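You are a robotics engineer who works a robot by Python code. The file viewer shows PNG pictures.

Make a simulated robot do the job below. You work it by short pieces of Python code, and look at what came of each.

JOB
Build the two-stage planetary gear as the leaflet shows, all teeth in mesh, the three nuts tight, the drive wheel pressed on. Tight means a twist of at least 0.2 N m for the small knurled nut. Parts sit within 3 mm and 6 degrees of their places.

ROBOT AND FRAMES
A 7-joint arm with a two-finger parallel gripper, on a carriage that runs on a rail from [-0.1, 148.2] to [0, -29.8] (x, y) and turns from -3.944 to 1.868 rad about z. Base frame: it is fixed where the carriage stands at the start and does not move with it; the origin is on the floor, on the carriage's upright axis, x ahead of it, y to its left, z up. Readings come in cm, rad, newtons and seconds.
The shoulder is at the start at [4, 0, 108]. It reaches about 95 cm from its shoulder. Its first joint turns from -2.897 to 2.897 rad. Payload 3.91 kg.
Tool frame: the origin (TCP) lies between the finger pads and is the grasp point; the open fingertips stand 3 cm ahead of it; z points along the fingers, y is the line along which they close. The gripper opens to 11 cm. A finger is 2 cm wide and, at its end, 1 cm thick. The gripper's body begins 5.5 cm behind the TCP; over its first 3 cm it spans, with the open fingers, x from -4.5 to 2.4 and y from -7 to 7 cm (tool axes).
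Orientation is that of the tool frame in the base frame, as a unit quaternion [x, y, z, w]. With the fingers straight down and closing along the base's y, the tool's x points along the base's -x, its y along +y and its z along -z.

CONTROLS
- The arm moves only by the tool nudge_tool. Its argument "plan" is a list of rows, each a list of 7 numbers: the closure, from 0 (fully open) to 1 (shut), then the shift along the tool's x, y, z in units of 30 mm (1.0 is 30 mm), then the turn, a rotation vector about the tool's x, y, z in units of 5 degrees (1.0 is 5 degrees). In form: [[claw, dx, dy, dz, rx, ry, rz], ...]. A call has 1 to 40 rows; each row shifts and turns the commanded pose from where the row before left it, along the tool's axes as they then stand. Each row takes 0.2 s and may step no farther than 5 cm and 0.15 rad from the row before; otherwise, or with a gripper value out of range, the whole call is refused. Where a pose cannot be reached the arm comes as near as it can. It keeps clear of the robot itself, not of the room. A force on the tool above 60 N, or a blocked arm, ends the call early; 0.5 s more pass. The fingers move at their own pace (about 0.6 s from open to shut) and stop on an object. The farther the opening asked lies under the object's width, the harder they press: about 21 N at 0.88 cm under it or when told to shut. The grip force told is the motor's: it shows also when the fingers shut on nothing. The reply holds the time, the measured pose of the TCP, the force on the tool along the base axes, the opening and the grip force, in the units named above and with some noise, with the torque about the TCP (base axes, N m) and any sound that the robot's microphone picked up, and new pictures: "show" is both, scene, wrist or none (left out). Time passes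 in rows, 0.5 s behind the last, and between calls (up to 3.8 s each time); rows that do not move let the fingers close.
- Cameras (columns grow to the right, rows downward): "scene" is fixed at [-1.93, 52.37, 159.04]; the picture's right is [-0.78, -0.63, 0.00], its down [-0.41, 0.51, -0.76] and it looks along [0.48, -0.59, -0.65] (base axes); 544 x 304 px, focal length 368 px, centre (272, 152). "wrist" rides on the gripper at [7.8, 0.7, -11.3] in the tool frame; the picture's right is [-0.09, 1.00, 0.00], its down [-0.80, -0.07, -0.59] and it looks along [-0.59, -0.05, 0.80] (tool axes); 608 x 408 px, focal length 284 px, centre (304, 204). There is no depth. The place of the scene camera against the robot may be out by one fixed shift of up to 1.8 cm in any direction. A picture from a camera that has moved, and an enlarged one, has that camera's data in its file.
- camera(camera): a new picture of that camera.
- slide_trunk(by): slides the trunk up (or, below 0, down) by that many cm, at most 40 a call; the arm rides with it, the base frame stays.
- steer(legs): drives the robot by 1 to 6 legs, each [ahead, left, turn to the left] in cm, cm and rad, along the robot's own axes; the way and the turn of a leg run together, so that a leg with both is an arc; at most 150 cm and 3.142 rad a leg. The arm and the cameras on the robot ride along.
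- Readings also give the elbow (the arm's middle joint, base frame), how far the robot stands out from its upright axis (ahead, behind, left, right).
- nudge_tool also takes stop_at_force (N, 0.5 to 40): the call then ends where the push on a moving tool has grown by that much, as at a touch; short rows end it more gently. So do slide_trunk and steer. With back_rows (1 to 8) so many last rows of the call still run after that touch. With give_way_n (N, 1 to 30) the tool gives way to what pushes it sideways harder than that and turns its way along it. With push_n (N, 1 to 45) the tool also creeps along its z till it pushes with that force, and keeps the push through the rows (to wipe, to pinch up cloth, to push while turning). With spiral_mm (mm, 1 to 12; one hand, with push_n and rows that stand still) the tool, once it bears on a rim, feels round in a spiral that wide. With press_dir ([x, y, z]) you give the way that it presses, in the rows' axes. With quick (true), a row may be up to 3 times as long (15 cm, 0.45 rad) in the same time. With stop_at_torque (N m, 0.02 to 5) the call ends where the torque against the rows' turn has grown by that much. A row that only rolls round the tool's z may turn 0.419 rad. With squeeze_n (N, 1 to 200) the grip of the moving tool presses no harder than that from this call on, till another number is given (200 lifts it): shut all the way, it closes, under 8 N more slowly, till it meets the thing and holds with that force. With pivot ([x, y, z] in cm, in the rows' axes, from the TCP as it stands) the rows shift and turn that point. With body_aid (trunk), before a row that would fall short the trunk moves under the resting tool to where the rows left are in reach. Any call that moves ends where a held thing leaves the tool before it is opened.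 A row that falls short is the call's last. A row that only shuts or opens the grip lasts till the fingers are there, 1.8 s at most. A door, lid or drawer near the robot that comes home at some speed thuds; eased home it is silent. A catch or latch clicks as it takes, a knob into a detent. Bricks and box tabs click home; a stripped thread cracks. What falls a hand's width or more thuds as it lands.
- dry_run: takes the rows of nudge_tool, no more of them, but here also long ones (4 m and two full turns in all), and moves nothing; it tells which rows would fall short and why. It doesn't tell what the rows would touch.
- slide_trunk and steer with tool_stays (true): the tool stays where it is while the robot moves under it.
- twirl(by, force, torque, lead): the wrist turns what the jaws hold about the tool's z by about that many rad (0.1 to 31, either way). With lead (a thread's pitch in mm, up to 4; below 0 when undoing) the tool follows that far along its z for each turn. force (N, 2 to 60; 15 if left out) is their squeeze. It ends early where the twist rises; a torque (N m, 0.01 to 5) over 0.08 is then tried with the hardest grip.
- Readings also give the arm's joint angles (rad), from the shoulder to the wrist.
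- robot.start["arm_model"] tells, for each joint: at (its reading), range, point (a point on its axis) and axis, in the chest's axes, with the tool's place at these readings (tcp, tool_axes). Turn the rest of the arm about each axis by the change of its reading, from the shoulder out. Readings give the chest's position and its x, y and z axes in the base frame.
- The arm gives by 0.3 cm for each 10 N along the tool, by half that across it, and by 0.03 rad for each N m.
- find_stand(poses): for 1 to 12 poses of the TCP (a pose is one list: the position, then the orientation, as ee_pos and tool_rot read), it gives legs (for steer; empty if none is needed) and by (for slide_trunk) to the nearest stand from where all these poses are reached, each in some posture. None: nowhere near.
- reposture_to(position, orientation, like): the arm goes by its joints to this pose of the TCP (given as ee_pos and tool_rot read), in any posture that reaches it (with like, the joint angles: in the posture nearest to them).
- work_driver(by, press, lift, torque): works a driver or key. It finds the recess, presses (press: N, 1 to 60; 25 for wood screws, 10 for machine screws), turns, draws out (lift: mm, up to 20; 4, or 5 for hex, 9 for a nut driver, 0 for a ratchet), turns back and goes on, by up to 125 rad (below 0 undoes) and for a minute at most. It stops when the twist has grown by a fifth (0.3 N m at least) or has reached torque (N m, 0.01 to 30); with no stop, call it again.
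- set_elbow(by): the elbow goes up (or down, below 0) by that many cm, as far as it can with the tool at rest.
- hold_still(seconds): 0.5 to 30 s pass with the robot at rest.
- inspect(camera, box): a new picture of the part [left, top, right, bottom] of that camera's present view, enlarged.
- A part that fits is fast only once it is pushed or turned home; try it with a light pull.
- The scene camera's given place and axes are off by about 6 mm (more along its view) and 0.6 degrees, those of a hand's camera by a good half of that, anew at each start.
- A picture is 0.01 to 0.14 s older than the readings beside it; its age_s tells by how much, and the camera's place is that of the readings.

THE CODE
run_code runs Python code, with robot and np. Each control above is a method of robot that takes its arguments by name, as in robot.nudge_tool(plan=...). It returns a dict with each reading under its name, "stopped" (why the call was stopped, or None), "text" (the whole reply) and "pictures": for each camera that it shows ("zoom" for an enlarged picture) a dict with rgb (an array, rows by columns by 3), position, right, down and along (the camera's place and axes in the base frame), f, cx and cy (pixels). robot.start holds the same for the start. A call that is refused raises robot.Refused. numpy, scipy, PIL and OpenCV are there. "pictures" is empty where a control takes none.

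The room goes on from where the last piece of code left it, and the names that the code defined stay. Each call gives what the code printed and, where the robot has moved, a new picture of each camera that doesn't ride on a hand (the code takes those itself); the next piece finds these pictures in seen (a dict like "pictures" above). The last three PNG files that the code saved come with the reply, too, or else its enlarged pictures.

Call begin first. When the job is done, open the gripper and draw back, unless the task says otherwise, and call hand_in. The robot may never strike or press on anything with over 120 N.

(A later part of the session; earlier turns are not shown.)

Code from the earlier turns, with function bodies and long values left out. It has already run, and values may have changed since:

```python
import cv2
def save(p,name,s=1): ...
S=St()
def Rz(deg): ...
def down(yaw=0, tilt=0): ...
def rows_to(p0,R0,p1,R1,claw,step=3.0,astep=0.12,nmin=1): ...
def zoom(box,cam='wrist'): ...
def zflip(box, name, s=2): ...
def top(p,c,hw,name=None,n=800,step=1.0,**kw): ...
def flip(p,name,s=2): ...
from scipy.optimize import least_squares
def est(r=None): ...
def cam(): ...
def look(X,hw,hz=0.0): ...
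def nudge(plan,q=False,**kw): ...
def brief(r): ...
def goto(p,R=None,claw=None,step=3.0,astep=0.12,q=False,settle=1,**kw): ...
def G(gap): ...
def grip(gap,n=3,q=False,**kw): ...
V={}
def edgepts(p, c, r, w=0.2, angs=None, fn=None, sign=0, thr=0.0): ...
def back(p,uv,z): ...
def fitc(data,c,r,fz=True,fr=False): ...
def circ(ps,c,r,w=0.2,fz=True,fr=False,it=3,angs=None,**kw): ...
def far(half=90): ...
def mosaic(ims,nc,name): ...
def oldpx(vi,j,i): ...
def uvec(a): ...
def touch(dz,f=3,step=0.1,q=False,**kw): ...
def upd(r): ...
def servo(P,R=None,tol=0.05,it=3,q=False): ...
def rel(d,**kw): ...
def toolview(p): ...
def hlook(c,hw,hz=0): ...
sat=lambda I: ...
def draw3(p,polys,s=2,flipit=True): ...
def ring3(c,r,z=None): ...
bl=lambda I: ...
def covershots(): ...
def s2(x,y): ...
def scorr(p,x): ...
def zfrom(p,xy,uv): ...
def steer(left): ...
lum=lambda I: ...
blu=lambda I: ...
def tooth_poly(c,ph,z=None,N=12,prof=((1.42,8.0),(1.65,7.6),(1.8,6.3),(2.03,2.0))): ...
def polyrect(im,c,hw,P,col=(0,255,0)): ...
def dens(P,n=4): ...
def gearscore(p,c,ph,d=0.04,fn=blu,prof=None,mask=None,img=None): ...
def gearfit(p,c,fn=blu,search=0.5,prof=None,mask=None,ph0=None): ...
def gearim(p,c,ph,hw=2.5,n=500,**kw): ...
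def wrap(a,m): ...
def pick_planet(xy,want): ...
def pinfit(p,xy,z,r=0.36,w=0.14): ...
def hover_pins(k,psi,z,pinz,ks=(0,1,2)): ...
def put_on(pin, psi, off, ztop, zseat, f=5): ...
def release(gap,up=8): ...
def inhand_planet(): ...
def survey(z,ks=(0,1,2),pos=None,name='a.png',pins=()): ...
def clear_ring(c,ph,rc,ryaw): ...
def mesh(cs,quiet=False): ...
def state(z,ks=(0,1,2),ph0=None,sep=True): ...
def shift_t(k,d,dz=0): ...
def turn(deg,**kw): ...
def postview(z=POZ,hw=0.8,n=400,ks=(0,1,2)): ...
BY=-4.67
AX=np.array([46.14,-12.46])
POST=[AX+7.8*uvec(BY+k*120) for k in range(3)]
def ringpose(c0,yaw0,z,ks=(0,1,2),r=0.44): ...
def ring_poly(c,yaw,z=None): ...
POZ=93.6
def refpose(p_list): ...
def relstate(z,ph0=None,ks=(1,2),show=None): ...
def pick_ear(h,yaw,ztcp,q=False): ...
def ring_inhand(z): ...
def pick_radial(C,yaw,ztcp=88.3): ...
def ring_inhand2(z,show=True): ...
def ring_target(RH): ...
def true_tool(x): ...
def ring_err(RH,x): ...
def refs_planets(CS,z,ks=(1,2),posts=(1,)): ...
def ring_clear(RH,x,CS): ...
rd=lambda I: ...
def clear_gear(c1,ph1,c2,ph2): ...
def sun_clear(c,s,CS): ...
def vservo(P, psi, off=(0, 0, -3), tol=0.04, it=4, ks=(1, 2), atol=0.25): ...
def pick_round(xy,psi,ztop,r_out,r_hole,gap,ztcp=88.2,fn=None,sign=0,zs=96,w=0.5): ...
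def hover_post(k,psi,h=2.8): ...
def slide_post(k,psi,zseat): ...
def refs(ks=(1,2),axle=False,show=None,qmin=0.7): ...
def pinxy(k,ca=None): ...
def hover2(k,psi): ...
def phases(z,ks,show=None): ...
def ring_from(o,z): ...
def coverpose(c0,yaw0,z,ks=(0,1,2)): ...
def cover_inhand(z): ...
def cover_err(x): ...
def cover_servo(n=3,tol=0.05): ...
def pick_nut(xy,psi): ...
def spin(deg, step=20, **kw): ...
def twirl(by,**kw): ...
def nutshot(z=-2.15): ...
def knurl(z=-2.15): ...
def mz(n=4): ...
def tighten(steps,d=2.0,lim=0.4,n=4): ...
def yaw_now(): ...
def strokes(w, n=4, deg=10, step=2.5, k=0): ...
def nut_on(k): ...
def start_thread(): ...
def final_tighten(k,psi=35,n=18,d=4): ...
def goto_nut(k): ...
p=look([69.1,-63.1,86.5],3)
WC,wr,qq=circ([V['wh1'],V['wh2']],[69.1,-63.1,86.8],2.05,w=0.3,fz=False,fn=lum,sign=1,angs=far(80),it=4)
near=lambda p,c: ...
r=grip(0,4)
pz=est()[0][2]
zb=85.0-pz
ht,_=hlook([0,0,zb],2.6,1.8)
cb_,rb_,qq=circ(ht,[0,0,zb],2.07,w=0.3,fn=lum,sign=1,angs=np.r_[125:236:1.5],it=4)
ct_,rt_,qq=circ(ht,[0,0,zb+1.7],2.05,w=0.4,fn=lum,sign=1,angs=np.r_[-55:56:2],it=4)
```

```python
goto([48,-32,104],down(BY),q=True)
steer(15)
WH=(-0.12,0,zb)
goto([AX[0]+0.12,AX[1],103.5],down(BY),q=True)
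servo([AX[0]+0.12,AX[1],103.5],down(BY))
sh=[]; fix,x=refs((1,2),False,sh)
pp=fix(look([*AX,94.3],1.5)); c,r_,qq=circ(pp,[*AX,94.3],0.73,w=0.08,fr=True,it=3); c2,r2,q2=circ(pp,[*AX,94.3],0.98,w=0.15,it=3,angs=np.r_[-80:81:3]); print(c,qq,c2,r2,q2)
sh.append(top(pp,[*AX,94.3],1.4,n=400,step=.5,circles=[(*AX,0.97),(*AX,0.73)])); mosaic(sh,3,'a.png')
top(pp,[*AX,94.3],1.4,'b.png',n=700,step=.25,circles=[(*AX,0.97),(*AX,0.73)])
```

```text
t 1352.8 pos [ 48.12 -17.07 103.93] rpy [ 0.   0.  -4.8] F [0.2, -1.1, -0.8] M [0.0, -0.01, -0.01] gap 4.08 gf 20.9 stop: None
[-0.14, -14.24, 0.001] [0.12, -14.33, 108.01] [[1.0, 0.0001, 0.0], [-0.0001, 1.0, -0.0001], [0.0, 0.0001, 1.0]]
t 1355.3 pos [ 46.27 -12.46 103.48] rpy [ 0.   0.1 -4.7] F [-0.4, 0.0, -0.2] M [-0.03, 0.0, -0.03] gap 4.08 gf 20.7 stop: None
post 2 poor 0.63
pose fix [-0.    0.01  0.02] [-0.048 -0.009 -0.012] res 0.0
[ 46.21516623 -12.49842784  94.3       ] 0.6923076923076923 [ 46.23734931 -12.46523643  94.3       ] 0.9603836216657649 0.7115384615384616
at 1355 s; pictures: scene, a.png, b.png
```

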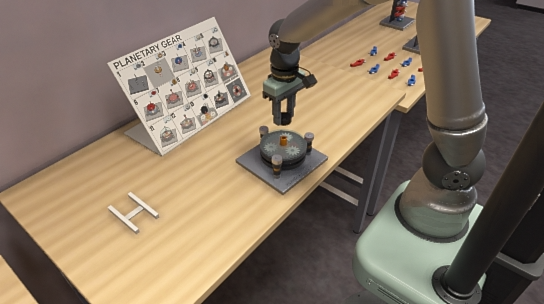

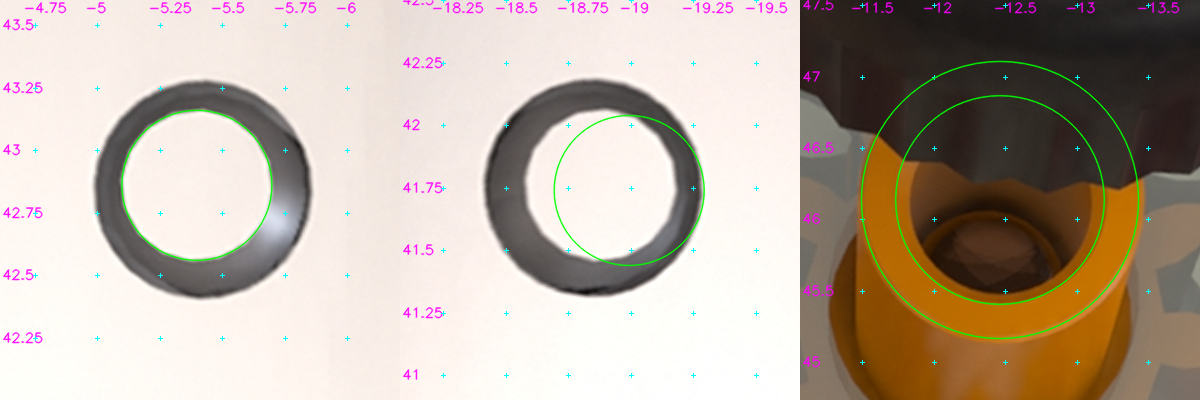

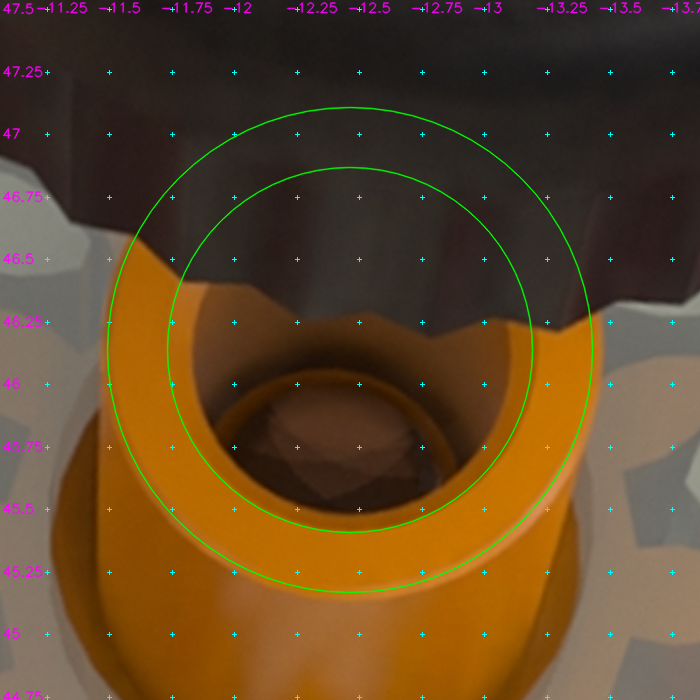

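```python
def refs(ks=(1,2),axle=False,show=None,qmin=0.7):
    L=[]
    for k in ks:
        X=np.r_[POST[k],POZ]; pp=look(X,1)
        best=max((circ(pp,X+[dx,dy,0],0.3,w=0.07,it=2,fr=True) for dx in(-.08,0,.08) for dy in(-.08,0,.08)),key=lambda t:t[2]); c,r_,qq=best
        if qq>qmin: L.append((pp,c,X))
        else: print('post',k,'poor',round(qq,2))
        if show is not None: show.append(top(pp,X,.8,n=400,step=.25,circles=[(c[0],c[1],r_)]))
    if not L: return (lambda p:p),np.zeros(6)
    fix,s=refpose(L)
    print('pose fix',np.round(np.degrees(s.x[:3]),2),np.round(s.x[3:],3),'res',np.round(np.abs(s.fun[:-6]).max()*0.01,3),len(L))
    return fix,s.x
rel([0.03,0,-5.4],step=1.2,q=True)
e,rv,x=vservo(np.r_[AX+[0.005,-0.01],98.05],BY,WH,tol=0.04,it=3,atol=1)
sh=[]; refs((1,2),False,sh); mosaic(sh,2,'a.png')
r=touch(1.9,4,0.05)
print('wheel bottom',est()[0][2]+zb)
z=zoom([250,115,320,170],'scene'); save(z,'s.png',2)
```

```text
pose fix [ 0.01  0.02 -0.02] [-0.065  0.038 -0.063] res 0.001 2
  err [ 0.071 -0.023  0.08 ] rot [-0.   -0.15  0.09]
pose fix [0.01 0.02 0.05] [-0.086  0.027 -0.039] res 0.001 2
  err [ 0.064  0.01  -0.056] rot [-0.01 -0.05  0.05]
pose fix [0.01 0.02 0.01] [-0.096  0.046 -0.035] res 0.0 2
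  err [-0.059  0.022 -0.036] rot [ 0.02 -0.08 -0.42]
pose fix [0.01 0.03 0.05] [-0.139  0.036 -0.045] res 0.001 2
  err [-0.028  0.003 -0.03 ] rot [-0.01 -0.07  0.1 ]
pose fix [0.01 0.03 0.05] [-0.139  0.035 -0.045] res 0.001 2
t 1365.5 pos [ 46.32 -12.43  96.88] rpy [ 0.   0.1 -4.7] F [-0.3, -0.4, 1.2] M [-0.02, -0.03, 0.0] gap 4.08 gf 21.0 stop: stopped in row 30: the force on the tool changed by as much as was asked; the commanded pose now lies on the row's line, as far along as the tool got
    heard: snap | stopped in row 30: the force on the tool changed by as much as was asked; the commanded pose now lies on the row's line, as far along as the tool got
wheel bottom 93.51631302961508
at 1365 s; pictures: scene, a.png, s.png
```

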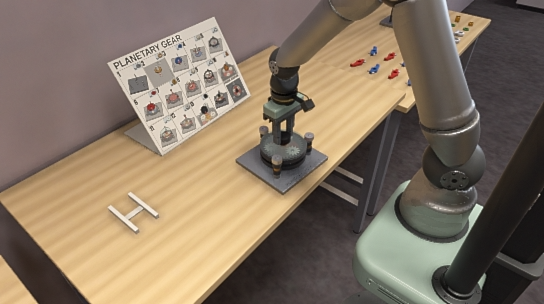

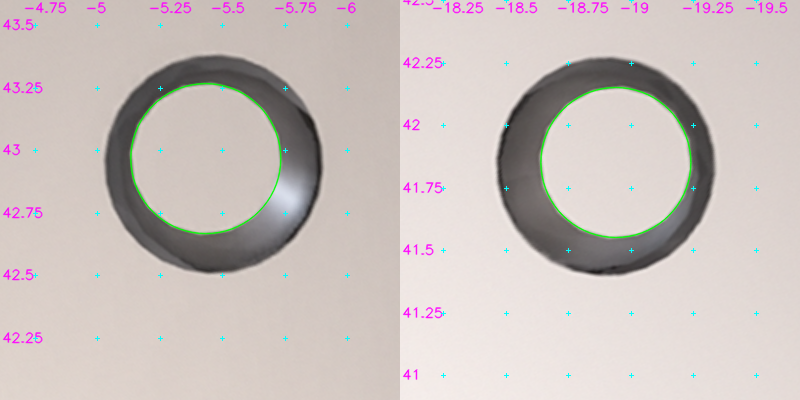

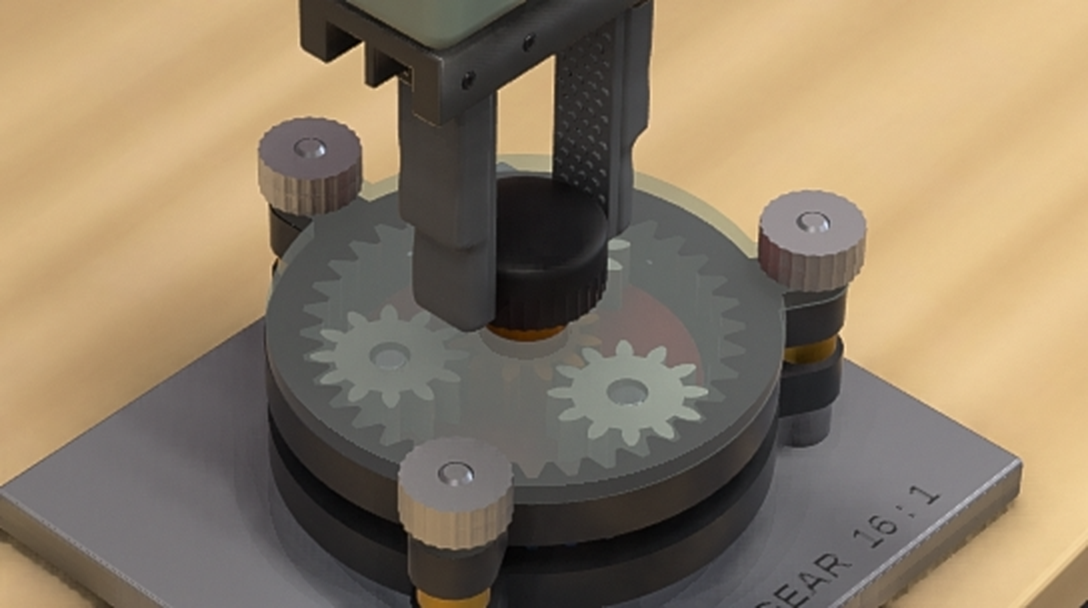

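```python
z0=est()[0][2]
r=touch(1.0,14,0.04)
r=upd(robot.hold_still(seconds=1)); brief(r)
print('sank',z0-est()[0][2])
ht,_=hlook([0,0,zb],2.6,1.8)
ct2,rt2,qq=circ(ht,[0,0,zb+1.7],2.05,w=0.4,fn=lum,sign=1,angs=np.r_[-55:56:2],it=4); print('top',ct2,rt2,qq)
save(draw3(ht,[ring3(cb_,rb_),ring3(ct_,rt_)]),'a.png')
z=zoom([250,115,320,170],'scene'); save(z,'s.png',2)
```

```text
t 1369.2 pos [ 46.32 -12.52  96.91] rpy [ 0.   0.1 -4.8] F [-1.2, 0.6, -0.8] M [0.06, -0.01, -0.03] gap 4.08 gf 21.0 stop: stopped in row 16: the force on the tool changed by as much as was asked; the commanded pose now lies on the row's line, as far along as the tool got
    stopped in row 16: the force on the tool changed by as much as was asked; the commanded pose now lies on the row's line, as far along as the tool got
t 1370.2 pos [ 46.32 -12.52  96.92] rpy [ 0.   0.1 -4.8] F [-0.17, 0.02, -0.17] M [0.01, -0.05, -0.01] gap 4.08 gf 21.4 stop: None
sank -0.037499999999980105
top [-0.10486417 -0.00502117 -1.66340772] 2.0295340441316787 1.0
at 1370 s; pictures: scene, a.png, s.png
```

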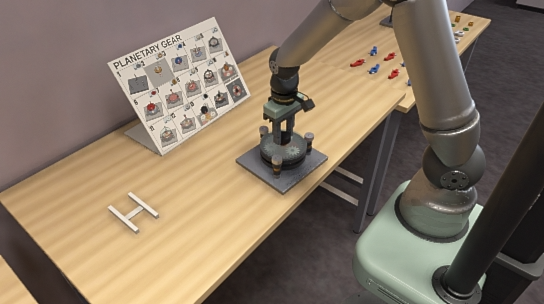

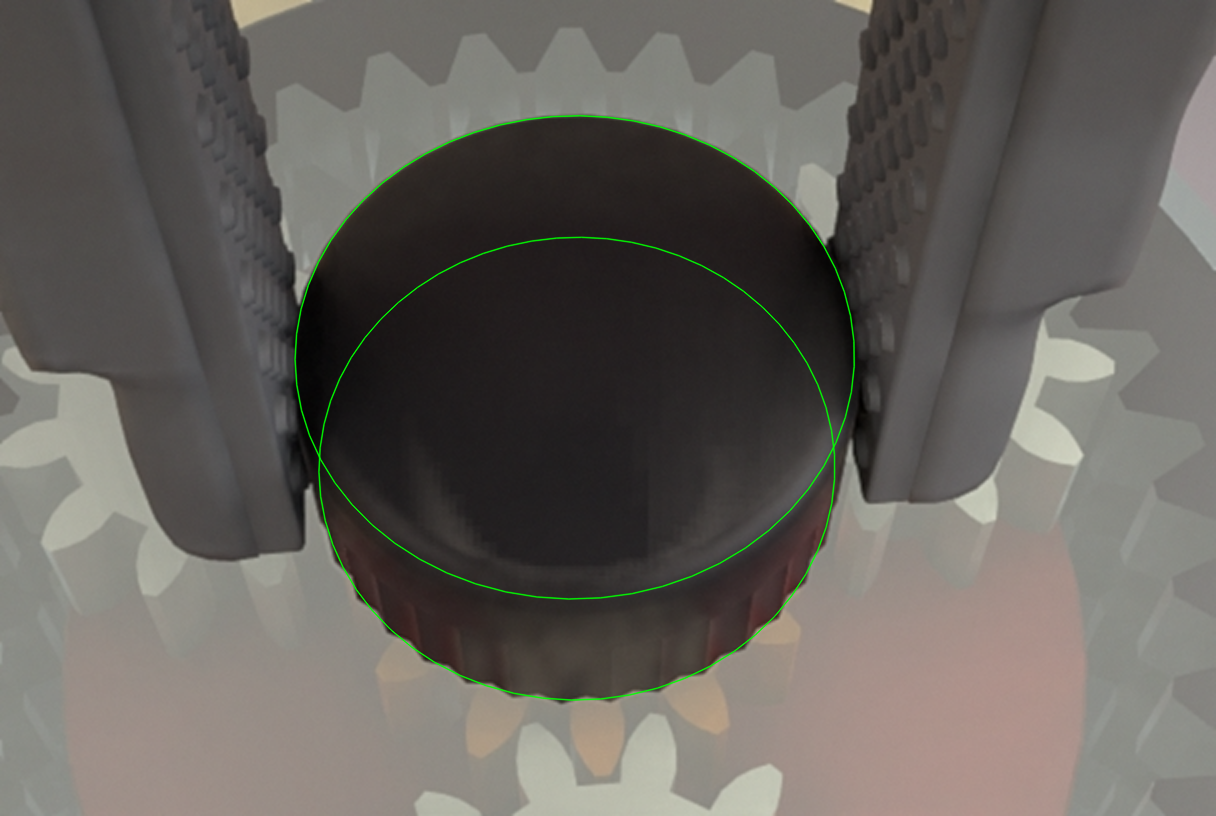

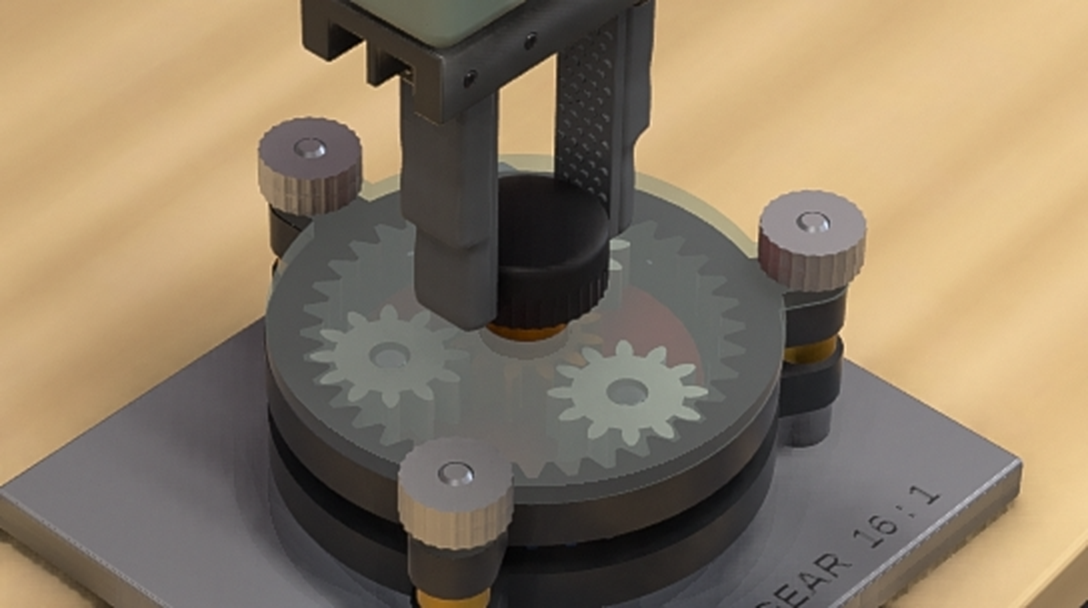

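```python
z0=est()[0][2]
r=nudge([[S.claw,0,0,-0.03/3,0,0,0]]*20,stop_at_force=3)
print('rose',est()[0][2]-z0)
z=zoom([250,115,320,170],'scene'); save(z,'s.png',2)
r=touch(0.8,8,0.04)
print('rel. to seat',est()[0][2]-z0)
```

```text
t 1371.9 pos [ 46.29 -12.54  96.93] rpy [-0.   0.2 -4.7] F [-0.9, -0.1, -1.1] M [0.02, -0.01, -0.01] gap 4.08 gf 20.7 stop: stopped in row 6: the force on the tool changed by as much as was asked; the commanded pose now lies on the row's line, as far along as the tool got
    stopped in row 6: the force on the tool changed by as much as was asked; the commanded pose now lies on the row's line, as far along as the tool got
rose 0.010074299957366861
t 1374.5 pos [ 46.32 -12.54  96.91] rpy [-0.   0.1 -4.8] F [0.4, 0.0, -0.4] M [-0.02, 0.0, 0.0] gap 4.08 gf 21.2 stop: stopped in row 10: the force on the tool changed by as much as was asked; the commanded pose now lies on the row's line, as far along as the tool got
    stopped in row 10: the force on the tool changed by as much as was asked; the commanded pose now lies on the row's line, as far along as the tool got
rel. to seat -0.007762335900906692
at 1374 s; pictures: scene, s.png
```

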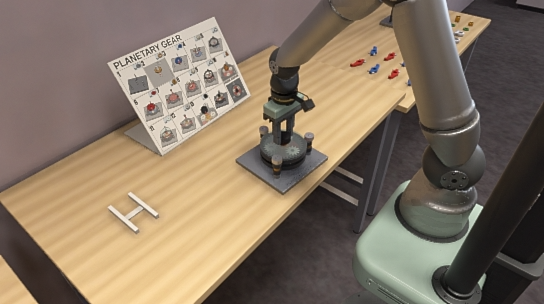

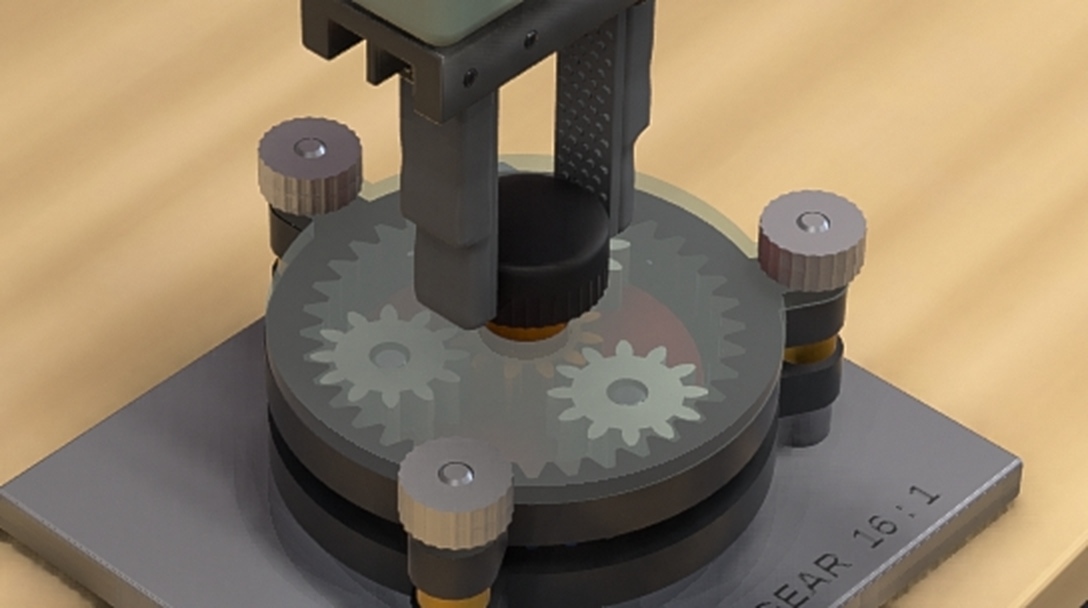

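```python
rel([0,0,0.03],q=True)
def shot(): return cv2.resize(zoom([262,125,308,172],'scene')['rgb'],None,fx=1.3,fy=1.3)
a0=shot()
r=spin(48,step=4,stop_at_torque=0.1,settle=1); a1=shot()
y1=yaw_now()
r=spin(-(BY-y1+6),step=4,stop_at_torque=0.1,settle=1); a2=shot()
mosaic([a0,a1,a2],2,'a.png')
```

```text
t 1377.7 pos [ 46.32 -12.53  96.92] rpy [ -0.1   0.1 -52.7] F [-0.5, 0.0, -0.2] M [-0.01, -0.03, 0.05] gap 4.08 gf 20.9 stop: None
t 1380.7 pos [ 46.34 -12.49  96.94] rpy [-0.  -0.   1.1] F [0.6, 0.0, -0.2] M [0.02, 0.0, 0.0] gap 4.08 gf 20.3 stop: None
at 1381 s; pictures: scene, a.png
```

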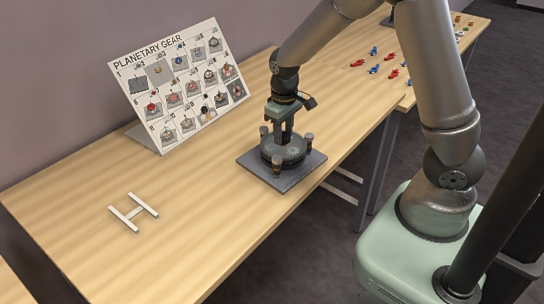

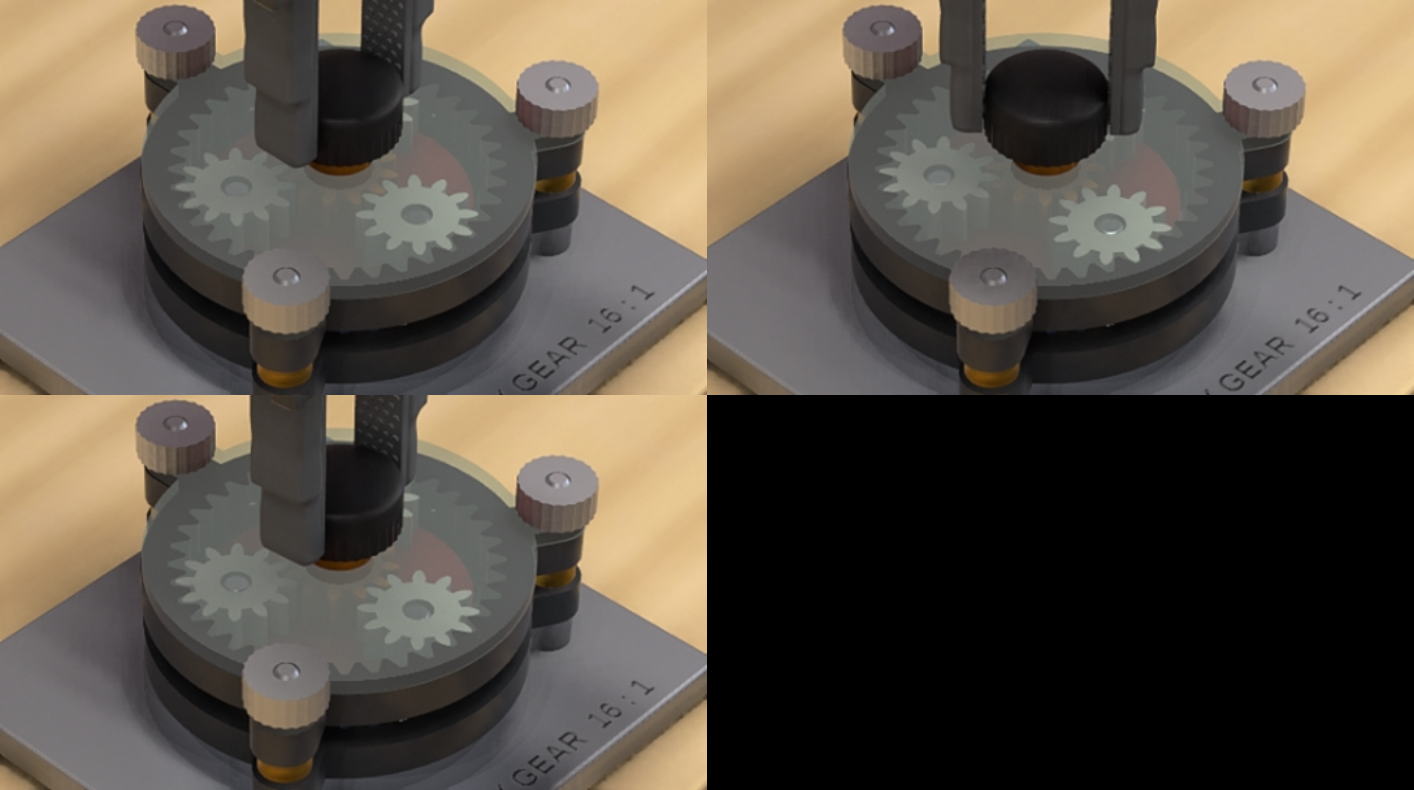

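```python
r=release(5.2,7)
try:
    brief(r)
except Exception as e:
    print(r if r is None else str(r)[:500])
```

```text
None
at 1384 s; pictures: scene
```

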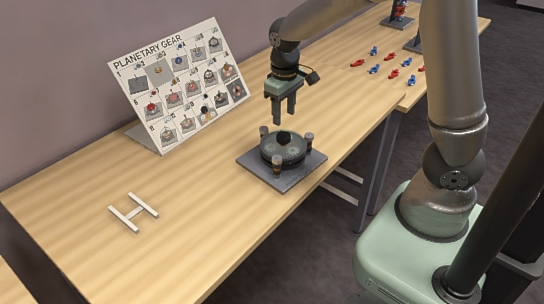

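```python
p=cam(); flip(p,'w.png',2)
z=zoom([240,110,330,180],'scene'); save(z,'s.png',2)
print(S.cmd[0])
z2=zoom([100,10,260,160],'scene'); save(z2,'l.png',2)
```

```text
[ 46.3181213  -12.53999509 103.93945841]
at 1384 s; pictures: w.png, s.png, l.png
```

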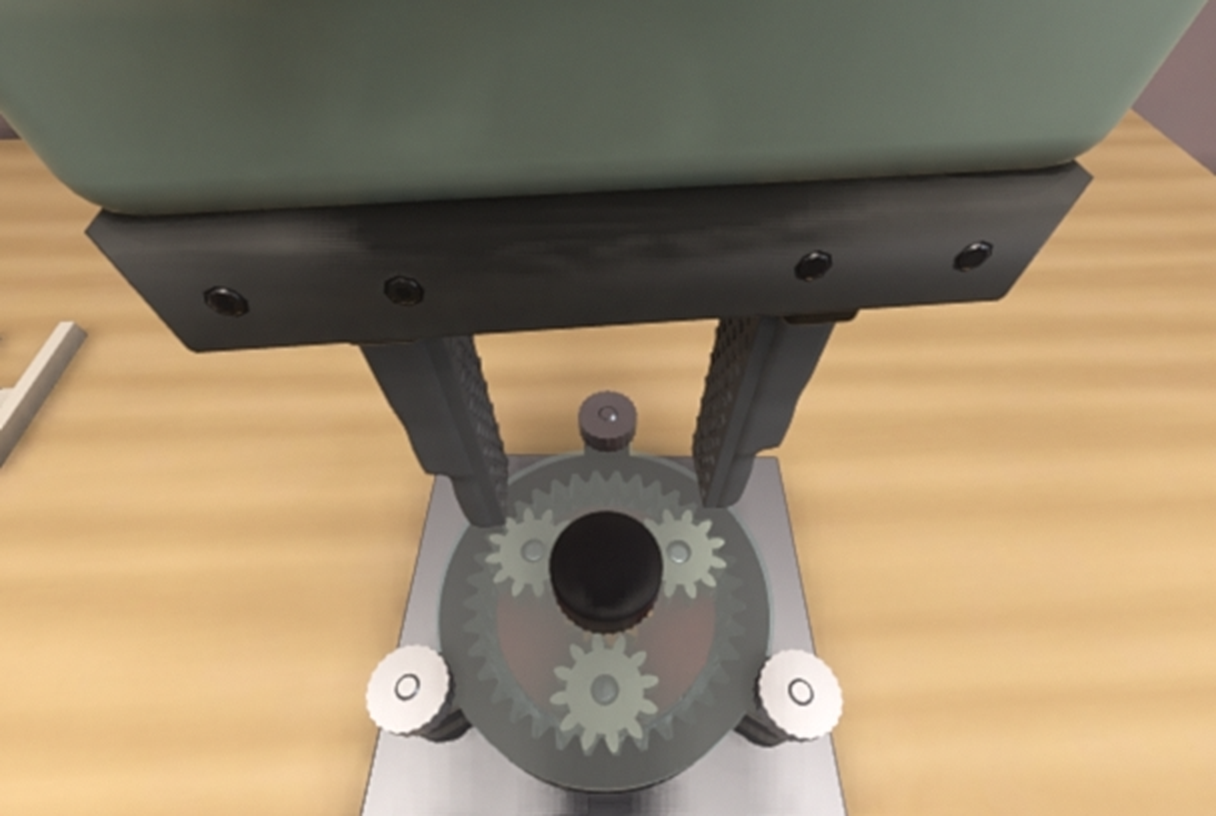

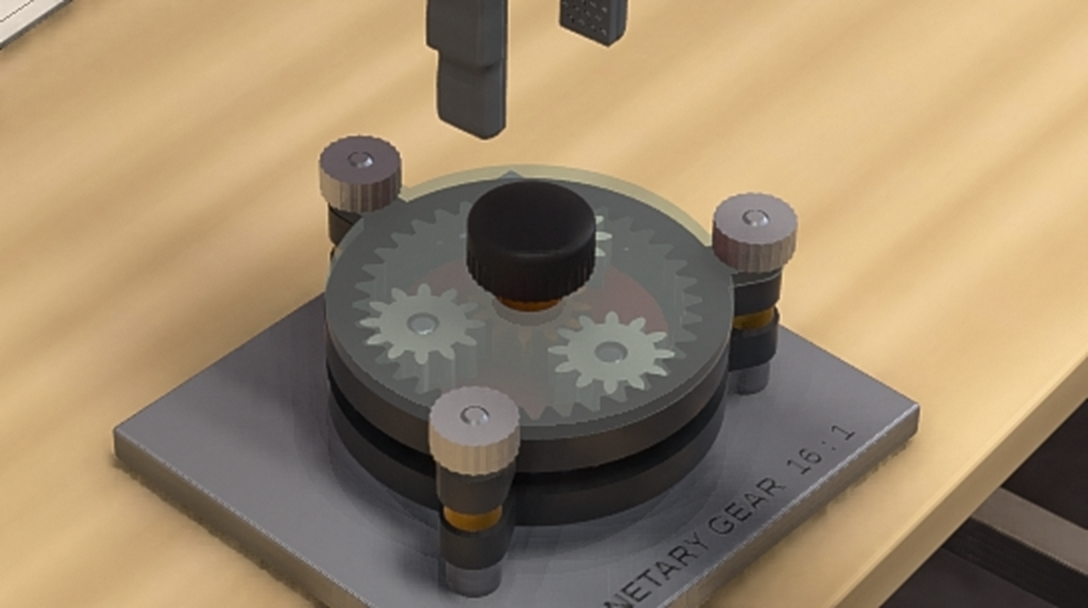

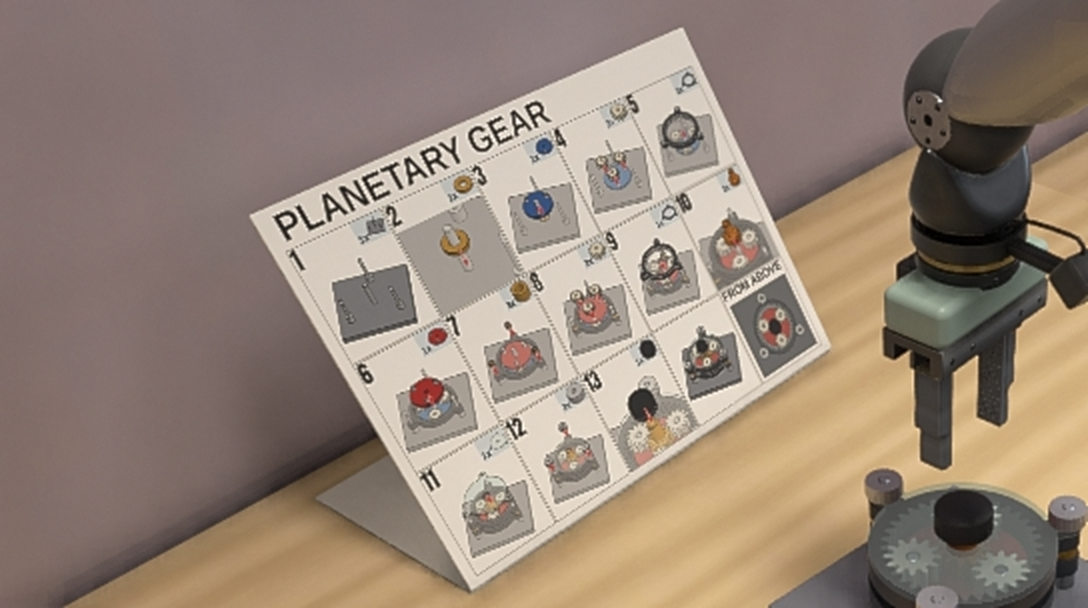

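```python
grip(0.0,n=5,q=True)
goto([AX[0],AX[1],99.2],down(0),q=True)
r=touch(1.6,3,0.05)
for k in range(2):
    r=touch(0.6,10,0.03)
    r=robot.hold_still(seconds=0.5); brief(r)
rel([0,0,2],step=0.5,q=True)
r=touch(2.2,3,0.05)
rel([0,0,2],step=0.5,q=True)
rel([0,0,5])
```

```text
t 1390.4 pos [ 45.97 -12.37  98.71] rpy [-0.   0.1  0.3] F [-1.0, -0.3, 0.8] M [0.0, -0.04, -0.01] gap 0.01 gf 15.9 stop: stopped in row 15: the force on the tool changed by as much as was asked; the commanded pose now lies on the row's line, as far along as the tool got
    stopped in row 15: the force on the tool changed by as much as was asked; the commanded pose now lies on the row's line, as far along as the tool got
t 1393.6 pos [ 45.99 -12.3   98.66] rpy [-0.   0.1  0.3] F [0.7, -0.7, 0.2] M [0.0, -0.01, -0.02] gap 0.01 gf 16.2 stop: stopped in row 13: the force on the tool changed by as much as was asked; the commanded pose now lies on the row's line, as far along as the tool got
    stopped in row 13: the force on the tool changed by as much as was asked; the commanded pose now lies on the row's line, as far along as the tool got
t 1394.1 pos [ 45.99 -12.3   98.66] rpy [-0.   0.1  0.3] F [0.08, 0.07, 0.47] M [0.01, -0.01, -0.04] gap 0.01 gf 16.0 stop: None
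t 1397.3 pos [ 45.99 -12.38  98.66] rpy [-0.1  0.1  0.2] F [0.4, -0.1, 0.5] M [-0.01, 0.0, -0.03] gap 0.01 gf 16.4 stop: stopped in row 13: the force on the tool changed by as much as was asked; the commanded pose now lies on the row's line, as far along as the tool got
    stopped in row 13: the force on the tool changed by as much as was asked; the commanded pose now lies on the row's line, as far along as the tool got
t 1397.8 pos [ 45.99 -12.39  98.66] rpy [-0.1  0.1  0.2] F [-0.05, 0.02, 0.1] M [0.02, -0.01, -0.01] gap 0.01 gf 16.1 stop: None
Traceback (most recent call last):
  File "code126", line 8, in <module>
    r=touch(2.2,3,0.05)
  File "code19", line 11, in touch
    return nudge([[S.claw,0,0,dz/n/3,0,0,0]]*n,stop_at_force=f,q=q,**kw)
  File "code17", line 42, in nudge
    r=upd(robot.nudge_tool(plan=plan,**kw))
          ~~~~~~~~~~~~~~~~^^^^^^^^^^^^^^^^
Refused: the rows must be a list of 1 to 40 entries
at 1399 s; pictures: scene
```

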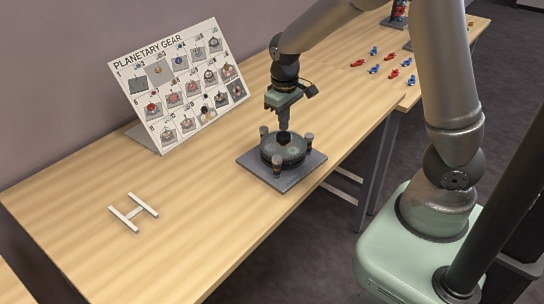

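```python
print(S.cmd[0])
goto([AX[0],AX[1],99.0],down(0),q=True,step=0.5)
r=touch(0.9,3,0.03)
r=nudge([[1,0,0,0,0,0,0]]*20,push_n=30)
r=robot.hold_still(seconds=0.5); brief(r)
print(S.cmd[0])
```

```text
[ 45.99424486 -12.3838418  100.65613982]
t 1403.2 pos [ 46.15 -12.44  98.72] rpy [ 0.3 -0.4 -0.2] F [-0.1, 0.0, 0.3] M [0.03, 0.02, -0.01] gap 0.01 gf 16.3 stop: stopped in row 14: the force on the tool changed by as much as was asked; the commanded pose now lies on the row's line, as far along as the tool got
    stopped in row 14: the force on the tool changed by as much as was asked; the commanded pose now lies on the row's line, as far along as the tool got
t 1407.4 pos [ 46.25 -12.4   98.63] rpy [ 0.3 -0.4 -0.2] F [-2.96, 0.41, 28.2] M [-0.07, 0.27, 0.0] gap 0.01 gf 17.2 stop: None
t 1407.9 pos [ 46.25 -12.4   98.63] rpy [ 0.3 -0.4 -0.2] F [-3.03, 0.49, 29.7] M [-0.03, 0.3, -0.02] gap 0.01 gf 16.8 stop: None
[ 46.25447831 -12.397365    98.62890311]
at 1408 s; pictures: scene
```

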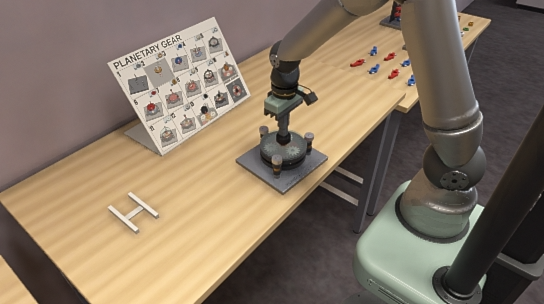

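```python
r=nudge([[1,0,0,-0.1,0,0,0]]*8+[[1,0,0,0,0,0,0]])
print(S.cmd[0], POST)
goto([AX[0],AX[1],101.0],down(0),q=True,step=1)
P=POST[0]
goto([P[0],P[1],101.0],down(0),q=True,step=2)
r=goto([P[0],P[1],97.9],down(0),step=0.5,stop_at_force=3)
if not r['stopped']:
    r=touch(1.6,3,0.05)
r=robot.hold_still(seconds=0.5); brief(r)
rel([0,0,1],step=0.5,q=True); rel([0,0,5],q=True)
```

```text
t 1409.8 pos [ 46.29 -12.43  99.82] rpy [ 0.3 -0.4 -0.2] F [0.5, 0.6, -0.4] M [-0.03, -0.01, 0.03] gap 0.01 gf 16.5 stop: None
[ 46.2397021  -12.40911203 101.02882887] [array([ 53.91410519, -13.09504994]), array([42.80291679, -5.40990244]), array([ 41.70297802, -18.87504762])]
t 1413.6 pos [ 53.94 -13.11  96.73] rpy [-0.  -0.  -0.2] F [-1.1, -0.3, 0.6] M [0.03, -0.01, -0.01] gap 0.01 gf 16.7 stop: None
t 1415.2 pos [ 54.   -13.12  96.69] rpy [-0.1 -0.  -0.1] F [-1.2, -0.1, 0.6] M [-0.04, 0.0, 0.03] gap 0.01 gf 16.4 stop: stopped in row 6: the force on the tool changed by as much as was asked; the commanded pose now lies on the row's line, as far along as the tool got
    stopped in row 6: the force on the tool changed by as much as was asked; the commanded pose now lies on the row's line, as far along as the tool got
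t 1415.7 pos [ 54.   -13.11  96.69] rpy [-0.1 -0.  -0.1] F [-0.36, 0.09, 0.35] M [-0.02, 0.03, -0.01] gap 0.01 gf 17.0 stop: None
at 1417 s; pictures: scene
```

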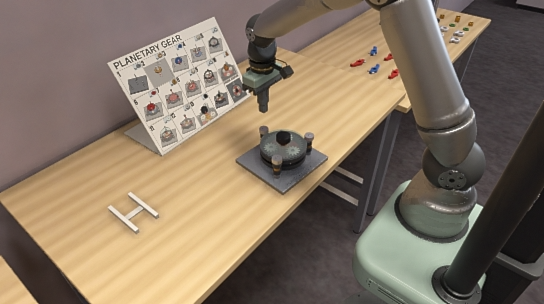

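```python
r=upd(robot.hold_still(seconds=0.5)); print(S.cmd[0],est()[0])
S.cmd=(est()[0].copy(),S.cmd[1])
goto([58,-13,108],down(0,0),claw=0,q=True)
print(robot.dry_run(plan=rows_to(*S.cmd,[65,-16,108],down(0,-38),0))['text'])
r=goto([65,-16,108],down(0,-38))
p=cam(); flip(p,'w.png',2)
```

```text
[ 53.99664494 -13.11694344 102.68994699] [ 54.03979005 -13.07393538 102.63781922]
every row is in reach
t 1420.5 pos [ 64.87 -15.98 108.04] rpy [ -0.4 -37.8   0.3] F [-0.3, -0.3, -0.3] M [0.02, -0.04, 0.0] gap 10.98 gf 0.0 stop: None
at 1420 s; pictures: scene, w.png
```

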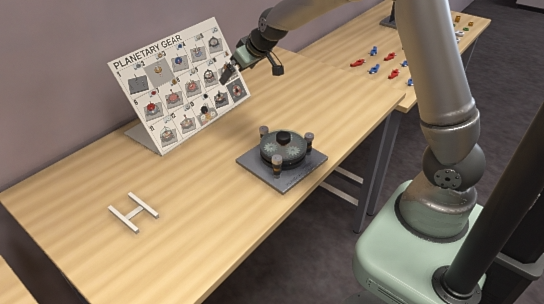

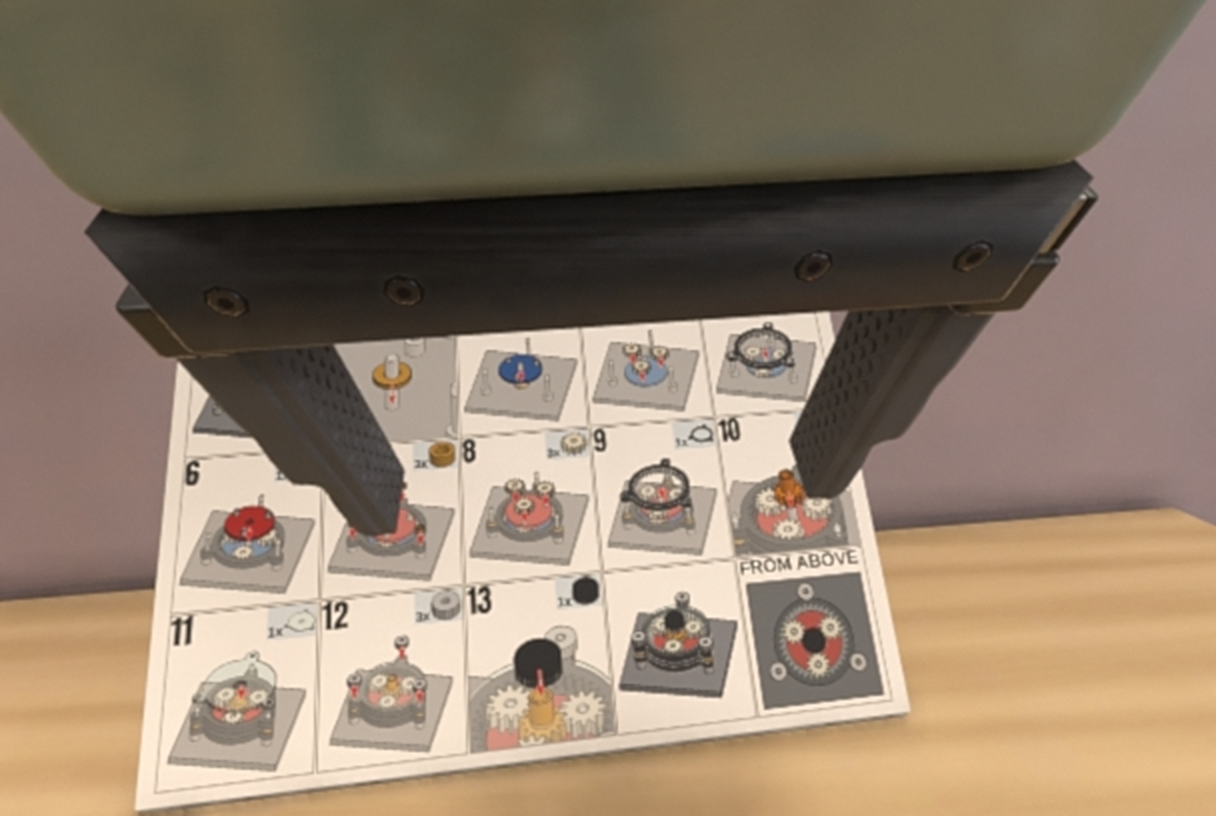

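```python
za=zflip([292,286,388,352],'a.png',2)
zb_=zflip([222,300,322,380],'b.png',2)
```

```text
at 1420 s; pictures: a.png, b.png
```

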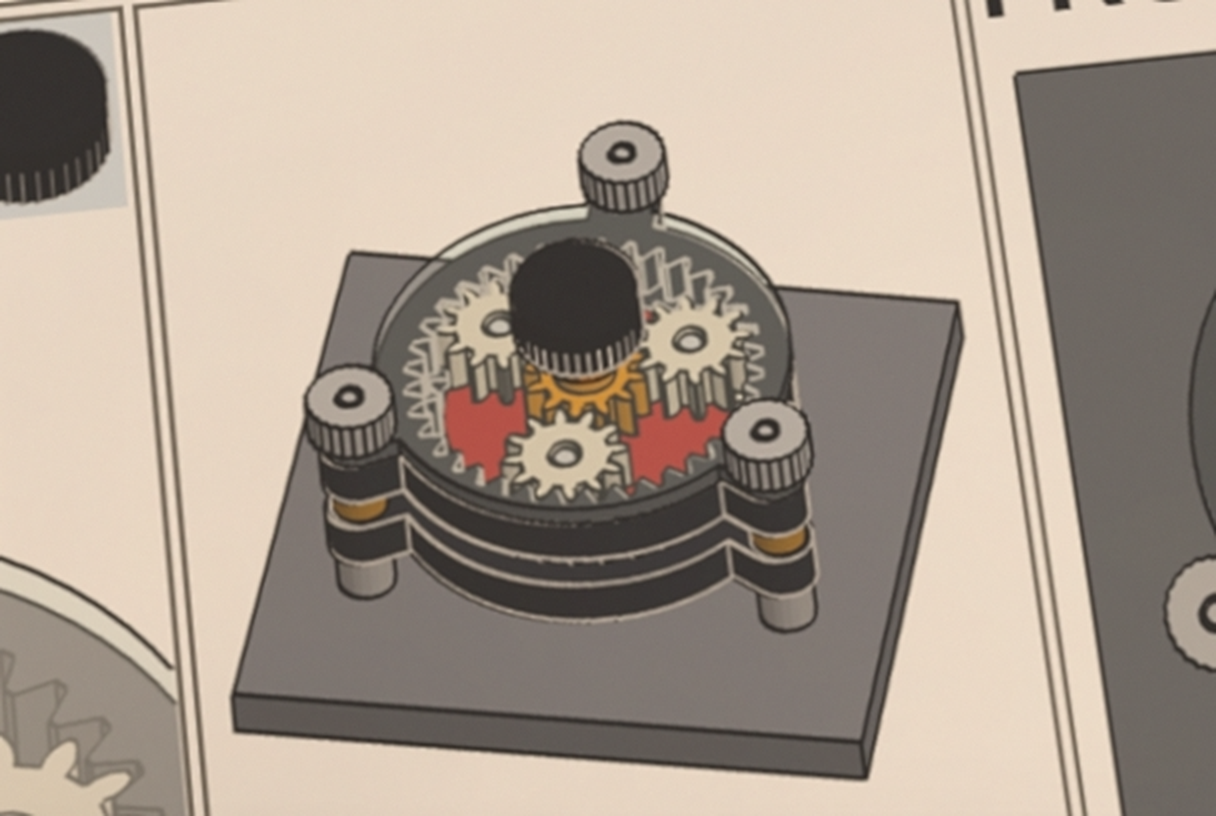

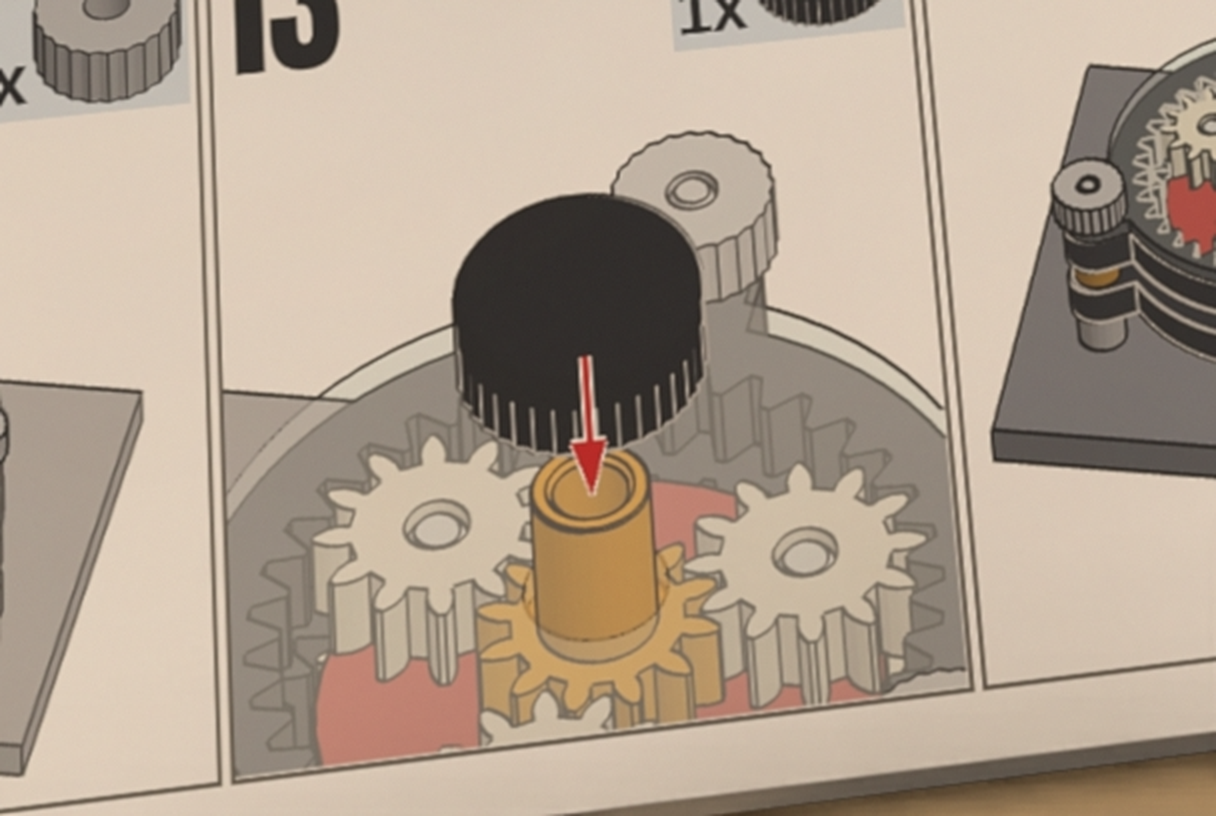

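```python
uv=np.array([(621,152),(348,396),(764,430),(497,326),(689,341),(565,455),(351,252),(958,301),(861,741),(232,694),(235,730),(866,778)],float)
def pts3(g):
    a,b,ox,oy=g; L=[[*POST[k],93.65] for k in range(3)]
    for an in (55.5,-64.5,175.5): L.append([AX[0]+3.6*np.cos(np.radians(an)),AX[1]+3.6*np.sin(np.radians(an)),91.7])
    for sx,sy,z in [(1,1,86.5),(1,-1,86.5),(-1,-1,86.5),(-1,1,86.5),(-1,1,85),(-1,-1,85)]:
        L.append(np.r_[AX,z]+Rz(BY).apply([ox+sx*a,oy+sy*b,0]))
    return np.array(L)
O=np.r_[AX,90]
def pj(m,X):
    M=np.r_[m,1].reshape(3,4); h=np.c_[X-O,np.ones(len(X))]@M.T; return h[:,:2]/h[:,2:]
x0=np.r_[5,-31,-3,588,-22,-2,-24,415,0,0,0, 10,10,0,0]
s=least_squares(lambda x:(pj(x[:11],pts3(x[11:]))-uv).ravel(),x0,x_scale='jac'); m=s.x[:11]
print('res',np.round(np.abs(s.fun).max(),1),'plate',np.round(s.x[11:],2))
an=np.radians(np.arange(0,360,2)); ring=lambda r,z: np.c_[AX[0]+r*np.cos(an),AX[1]+r*np.sin(an),np.full(len(an),z)]
from scipy.optimize import brentq
print('leaflet wheel bottom z',brentq(lambda z:pj(m,ring(2.05,z))[:,1].max()-376,90,97),' built',96.94+zb)
for fr in (0,0.3,0.5):
    f_=lambda z:min(pj(m,ring(2.05-fr+fr*np.cos(t),z-fr+fr*np.sin(t)))[:,1].min() for t in np.linspace(0,np.pi/2,10))-238
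    print('leaflet wheel top z, edge radius',fr,round(brentq(f_,90,99),2))
goto([52,-16,110],down(0,0),claw=0,q=True)
goto([44,-13,106],down(0,0),claw=0,q=True)
p=look([*AX,92],8.5); flip(p,'a.png',2)
goto([40,-28,114],down(0),claw=0)
z=zoom([230,110,340,195],'scene'); save(z,'s.png',2)
```

```text
res 1.3 plate [ 9.73 10.14  0.41 -0.08]
leaflet wheel bottom z 93.46888227329299  built 93.57659228481288
leaflet wheel top z, edge radius 0 95.31
leaflet wheel top z, edge radius 0.3 95.47
leaflet wheel top z, edge radius 0.5 95.58
t 1425.0 pos [ 39.98 -28.06 114.12] rpy [-0.1 -0.1  0.2] F [0.5, 0.8, -0.1] M [0.02, 0.0, -0.03] gap 10.98 gf 0.0 stop: None
at 1425 s; pictures: scene, a.png, s.png
```

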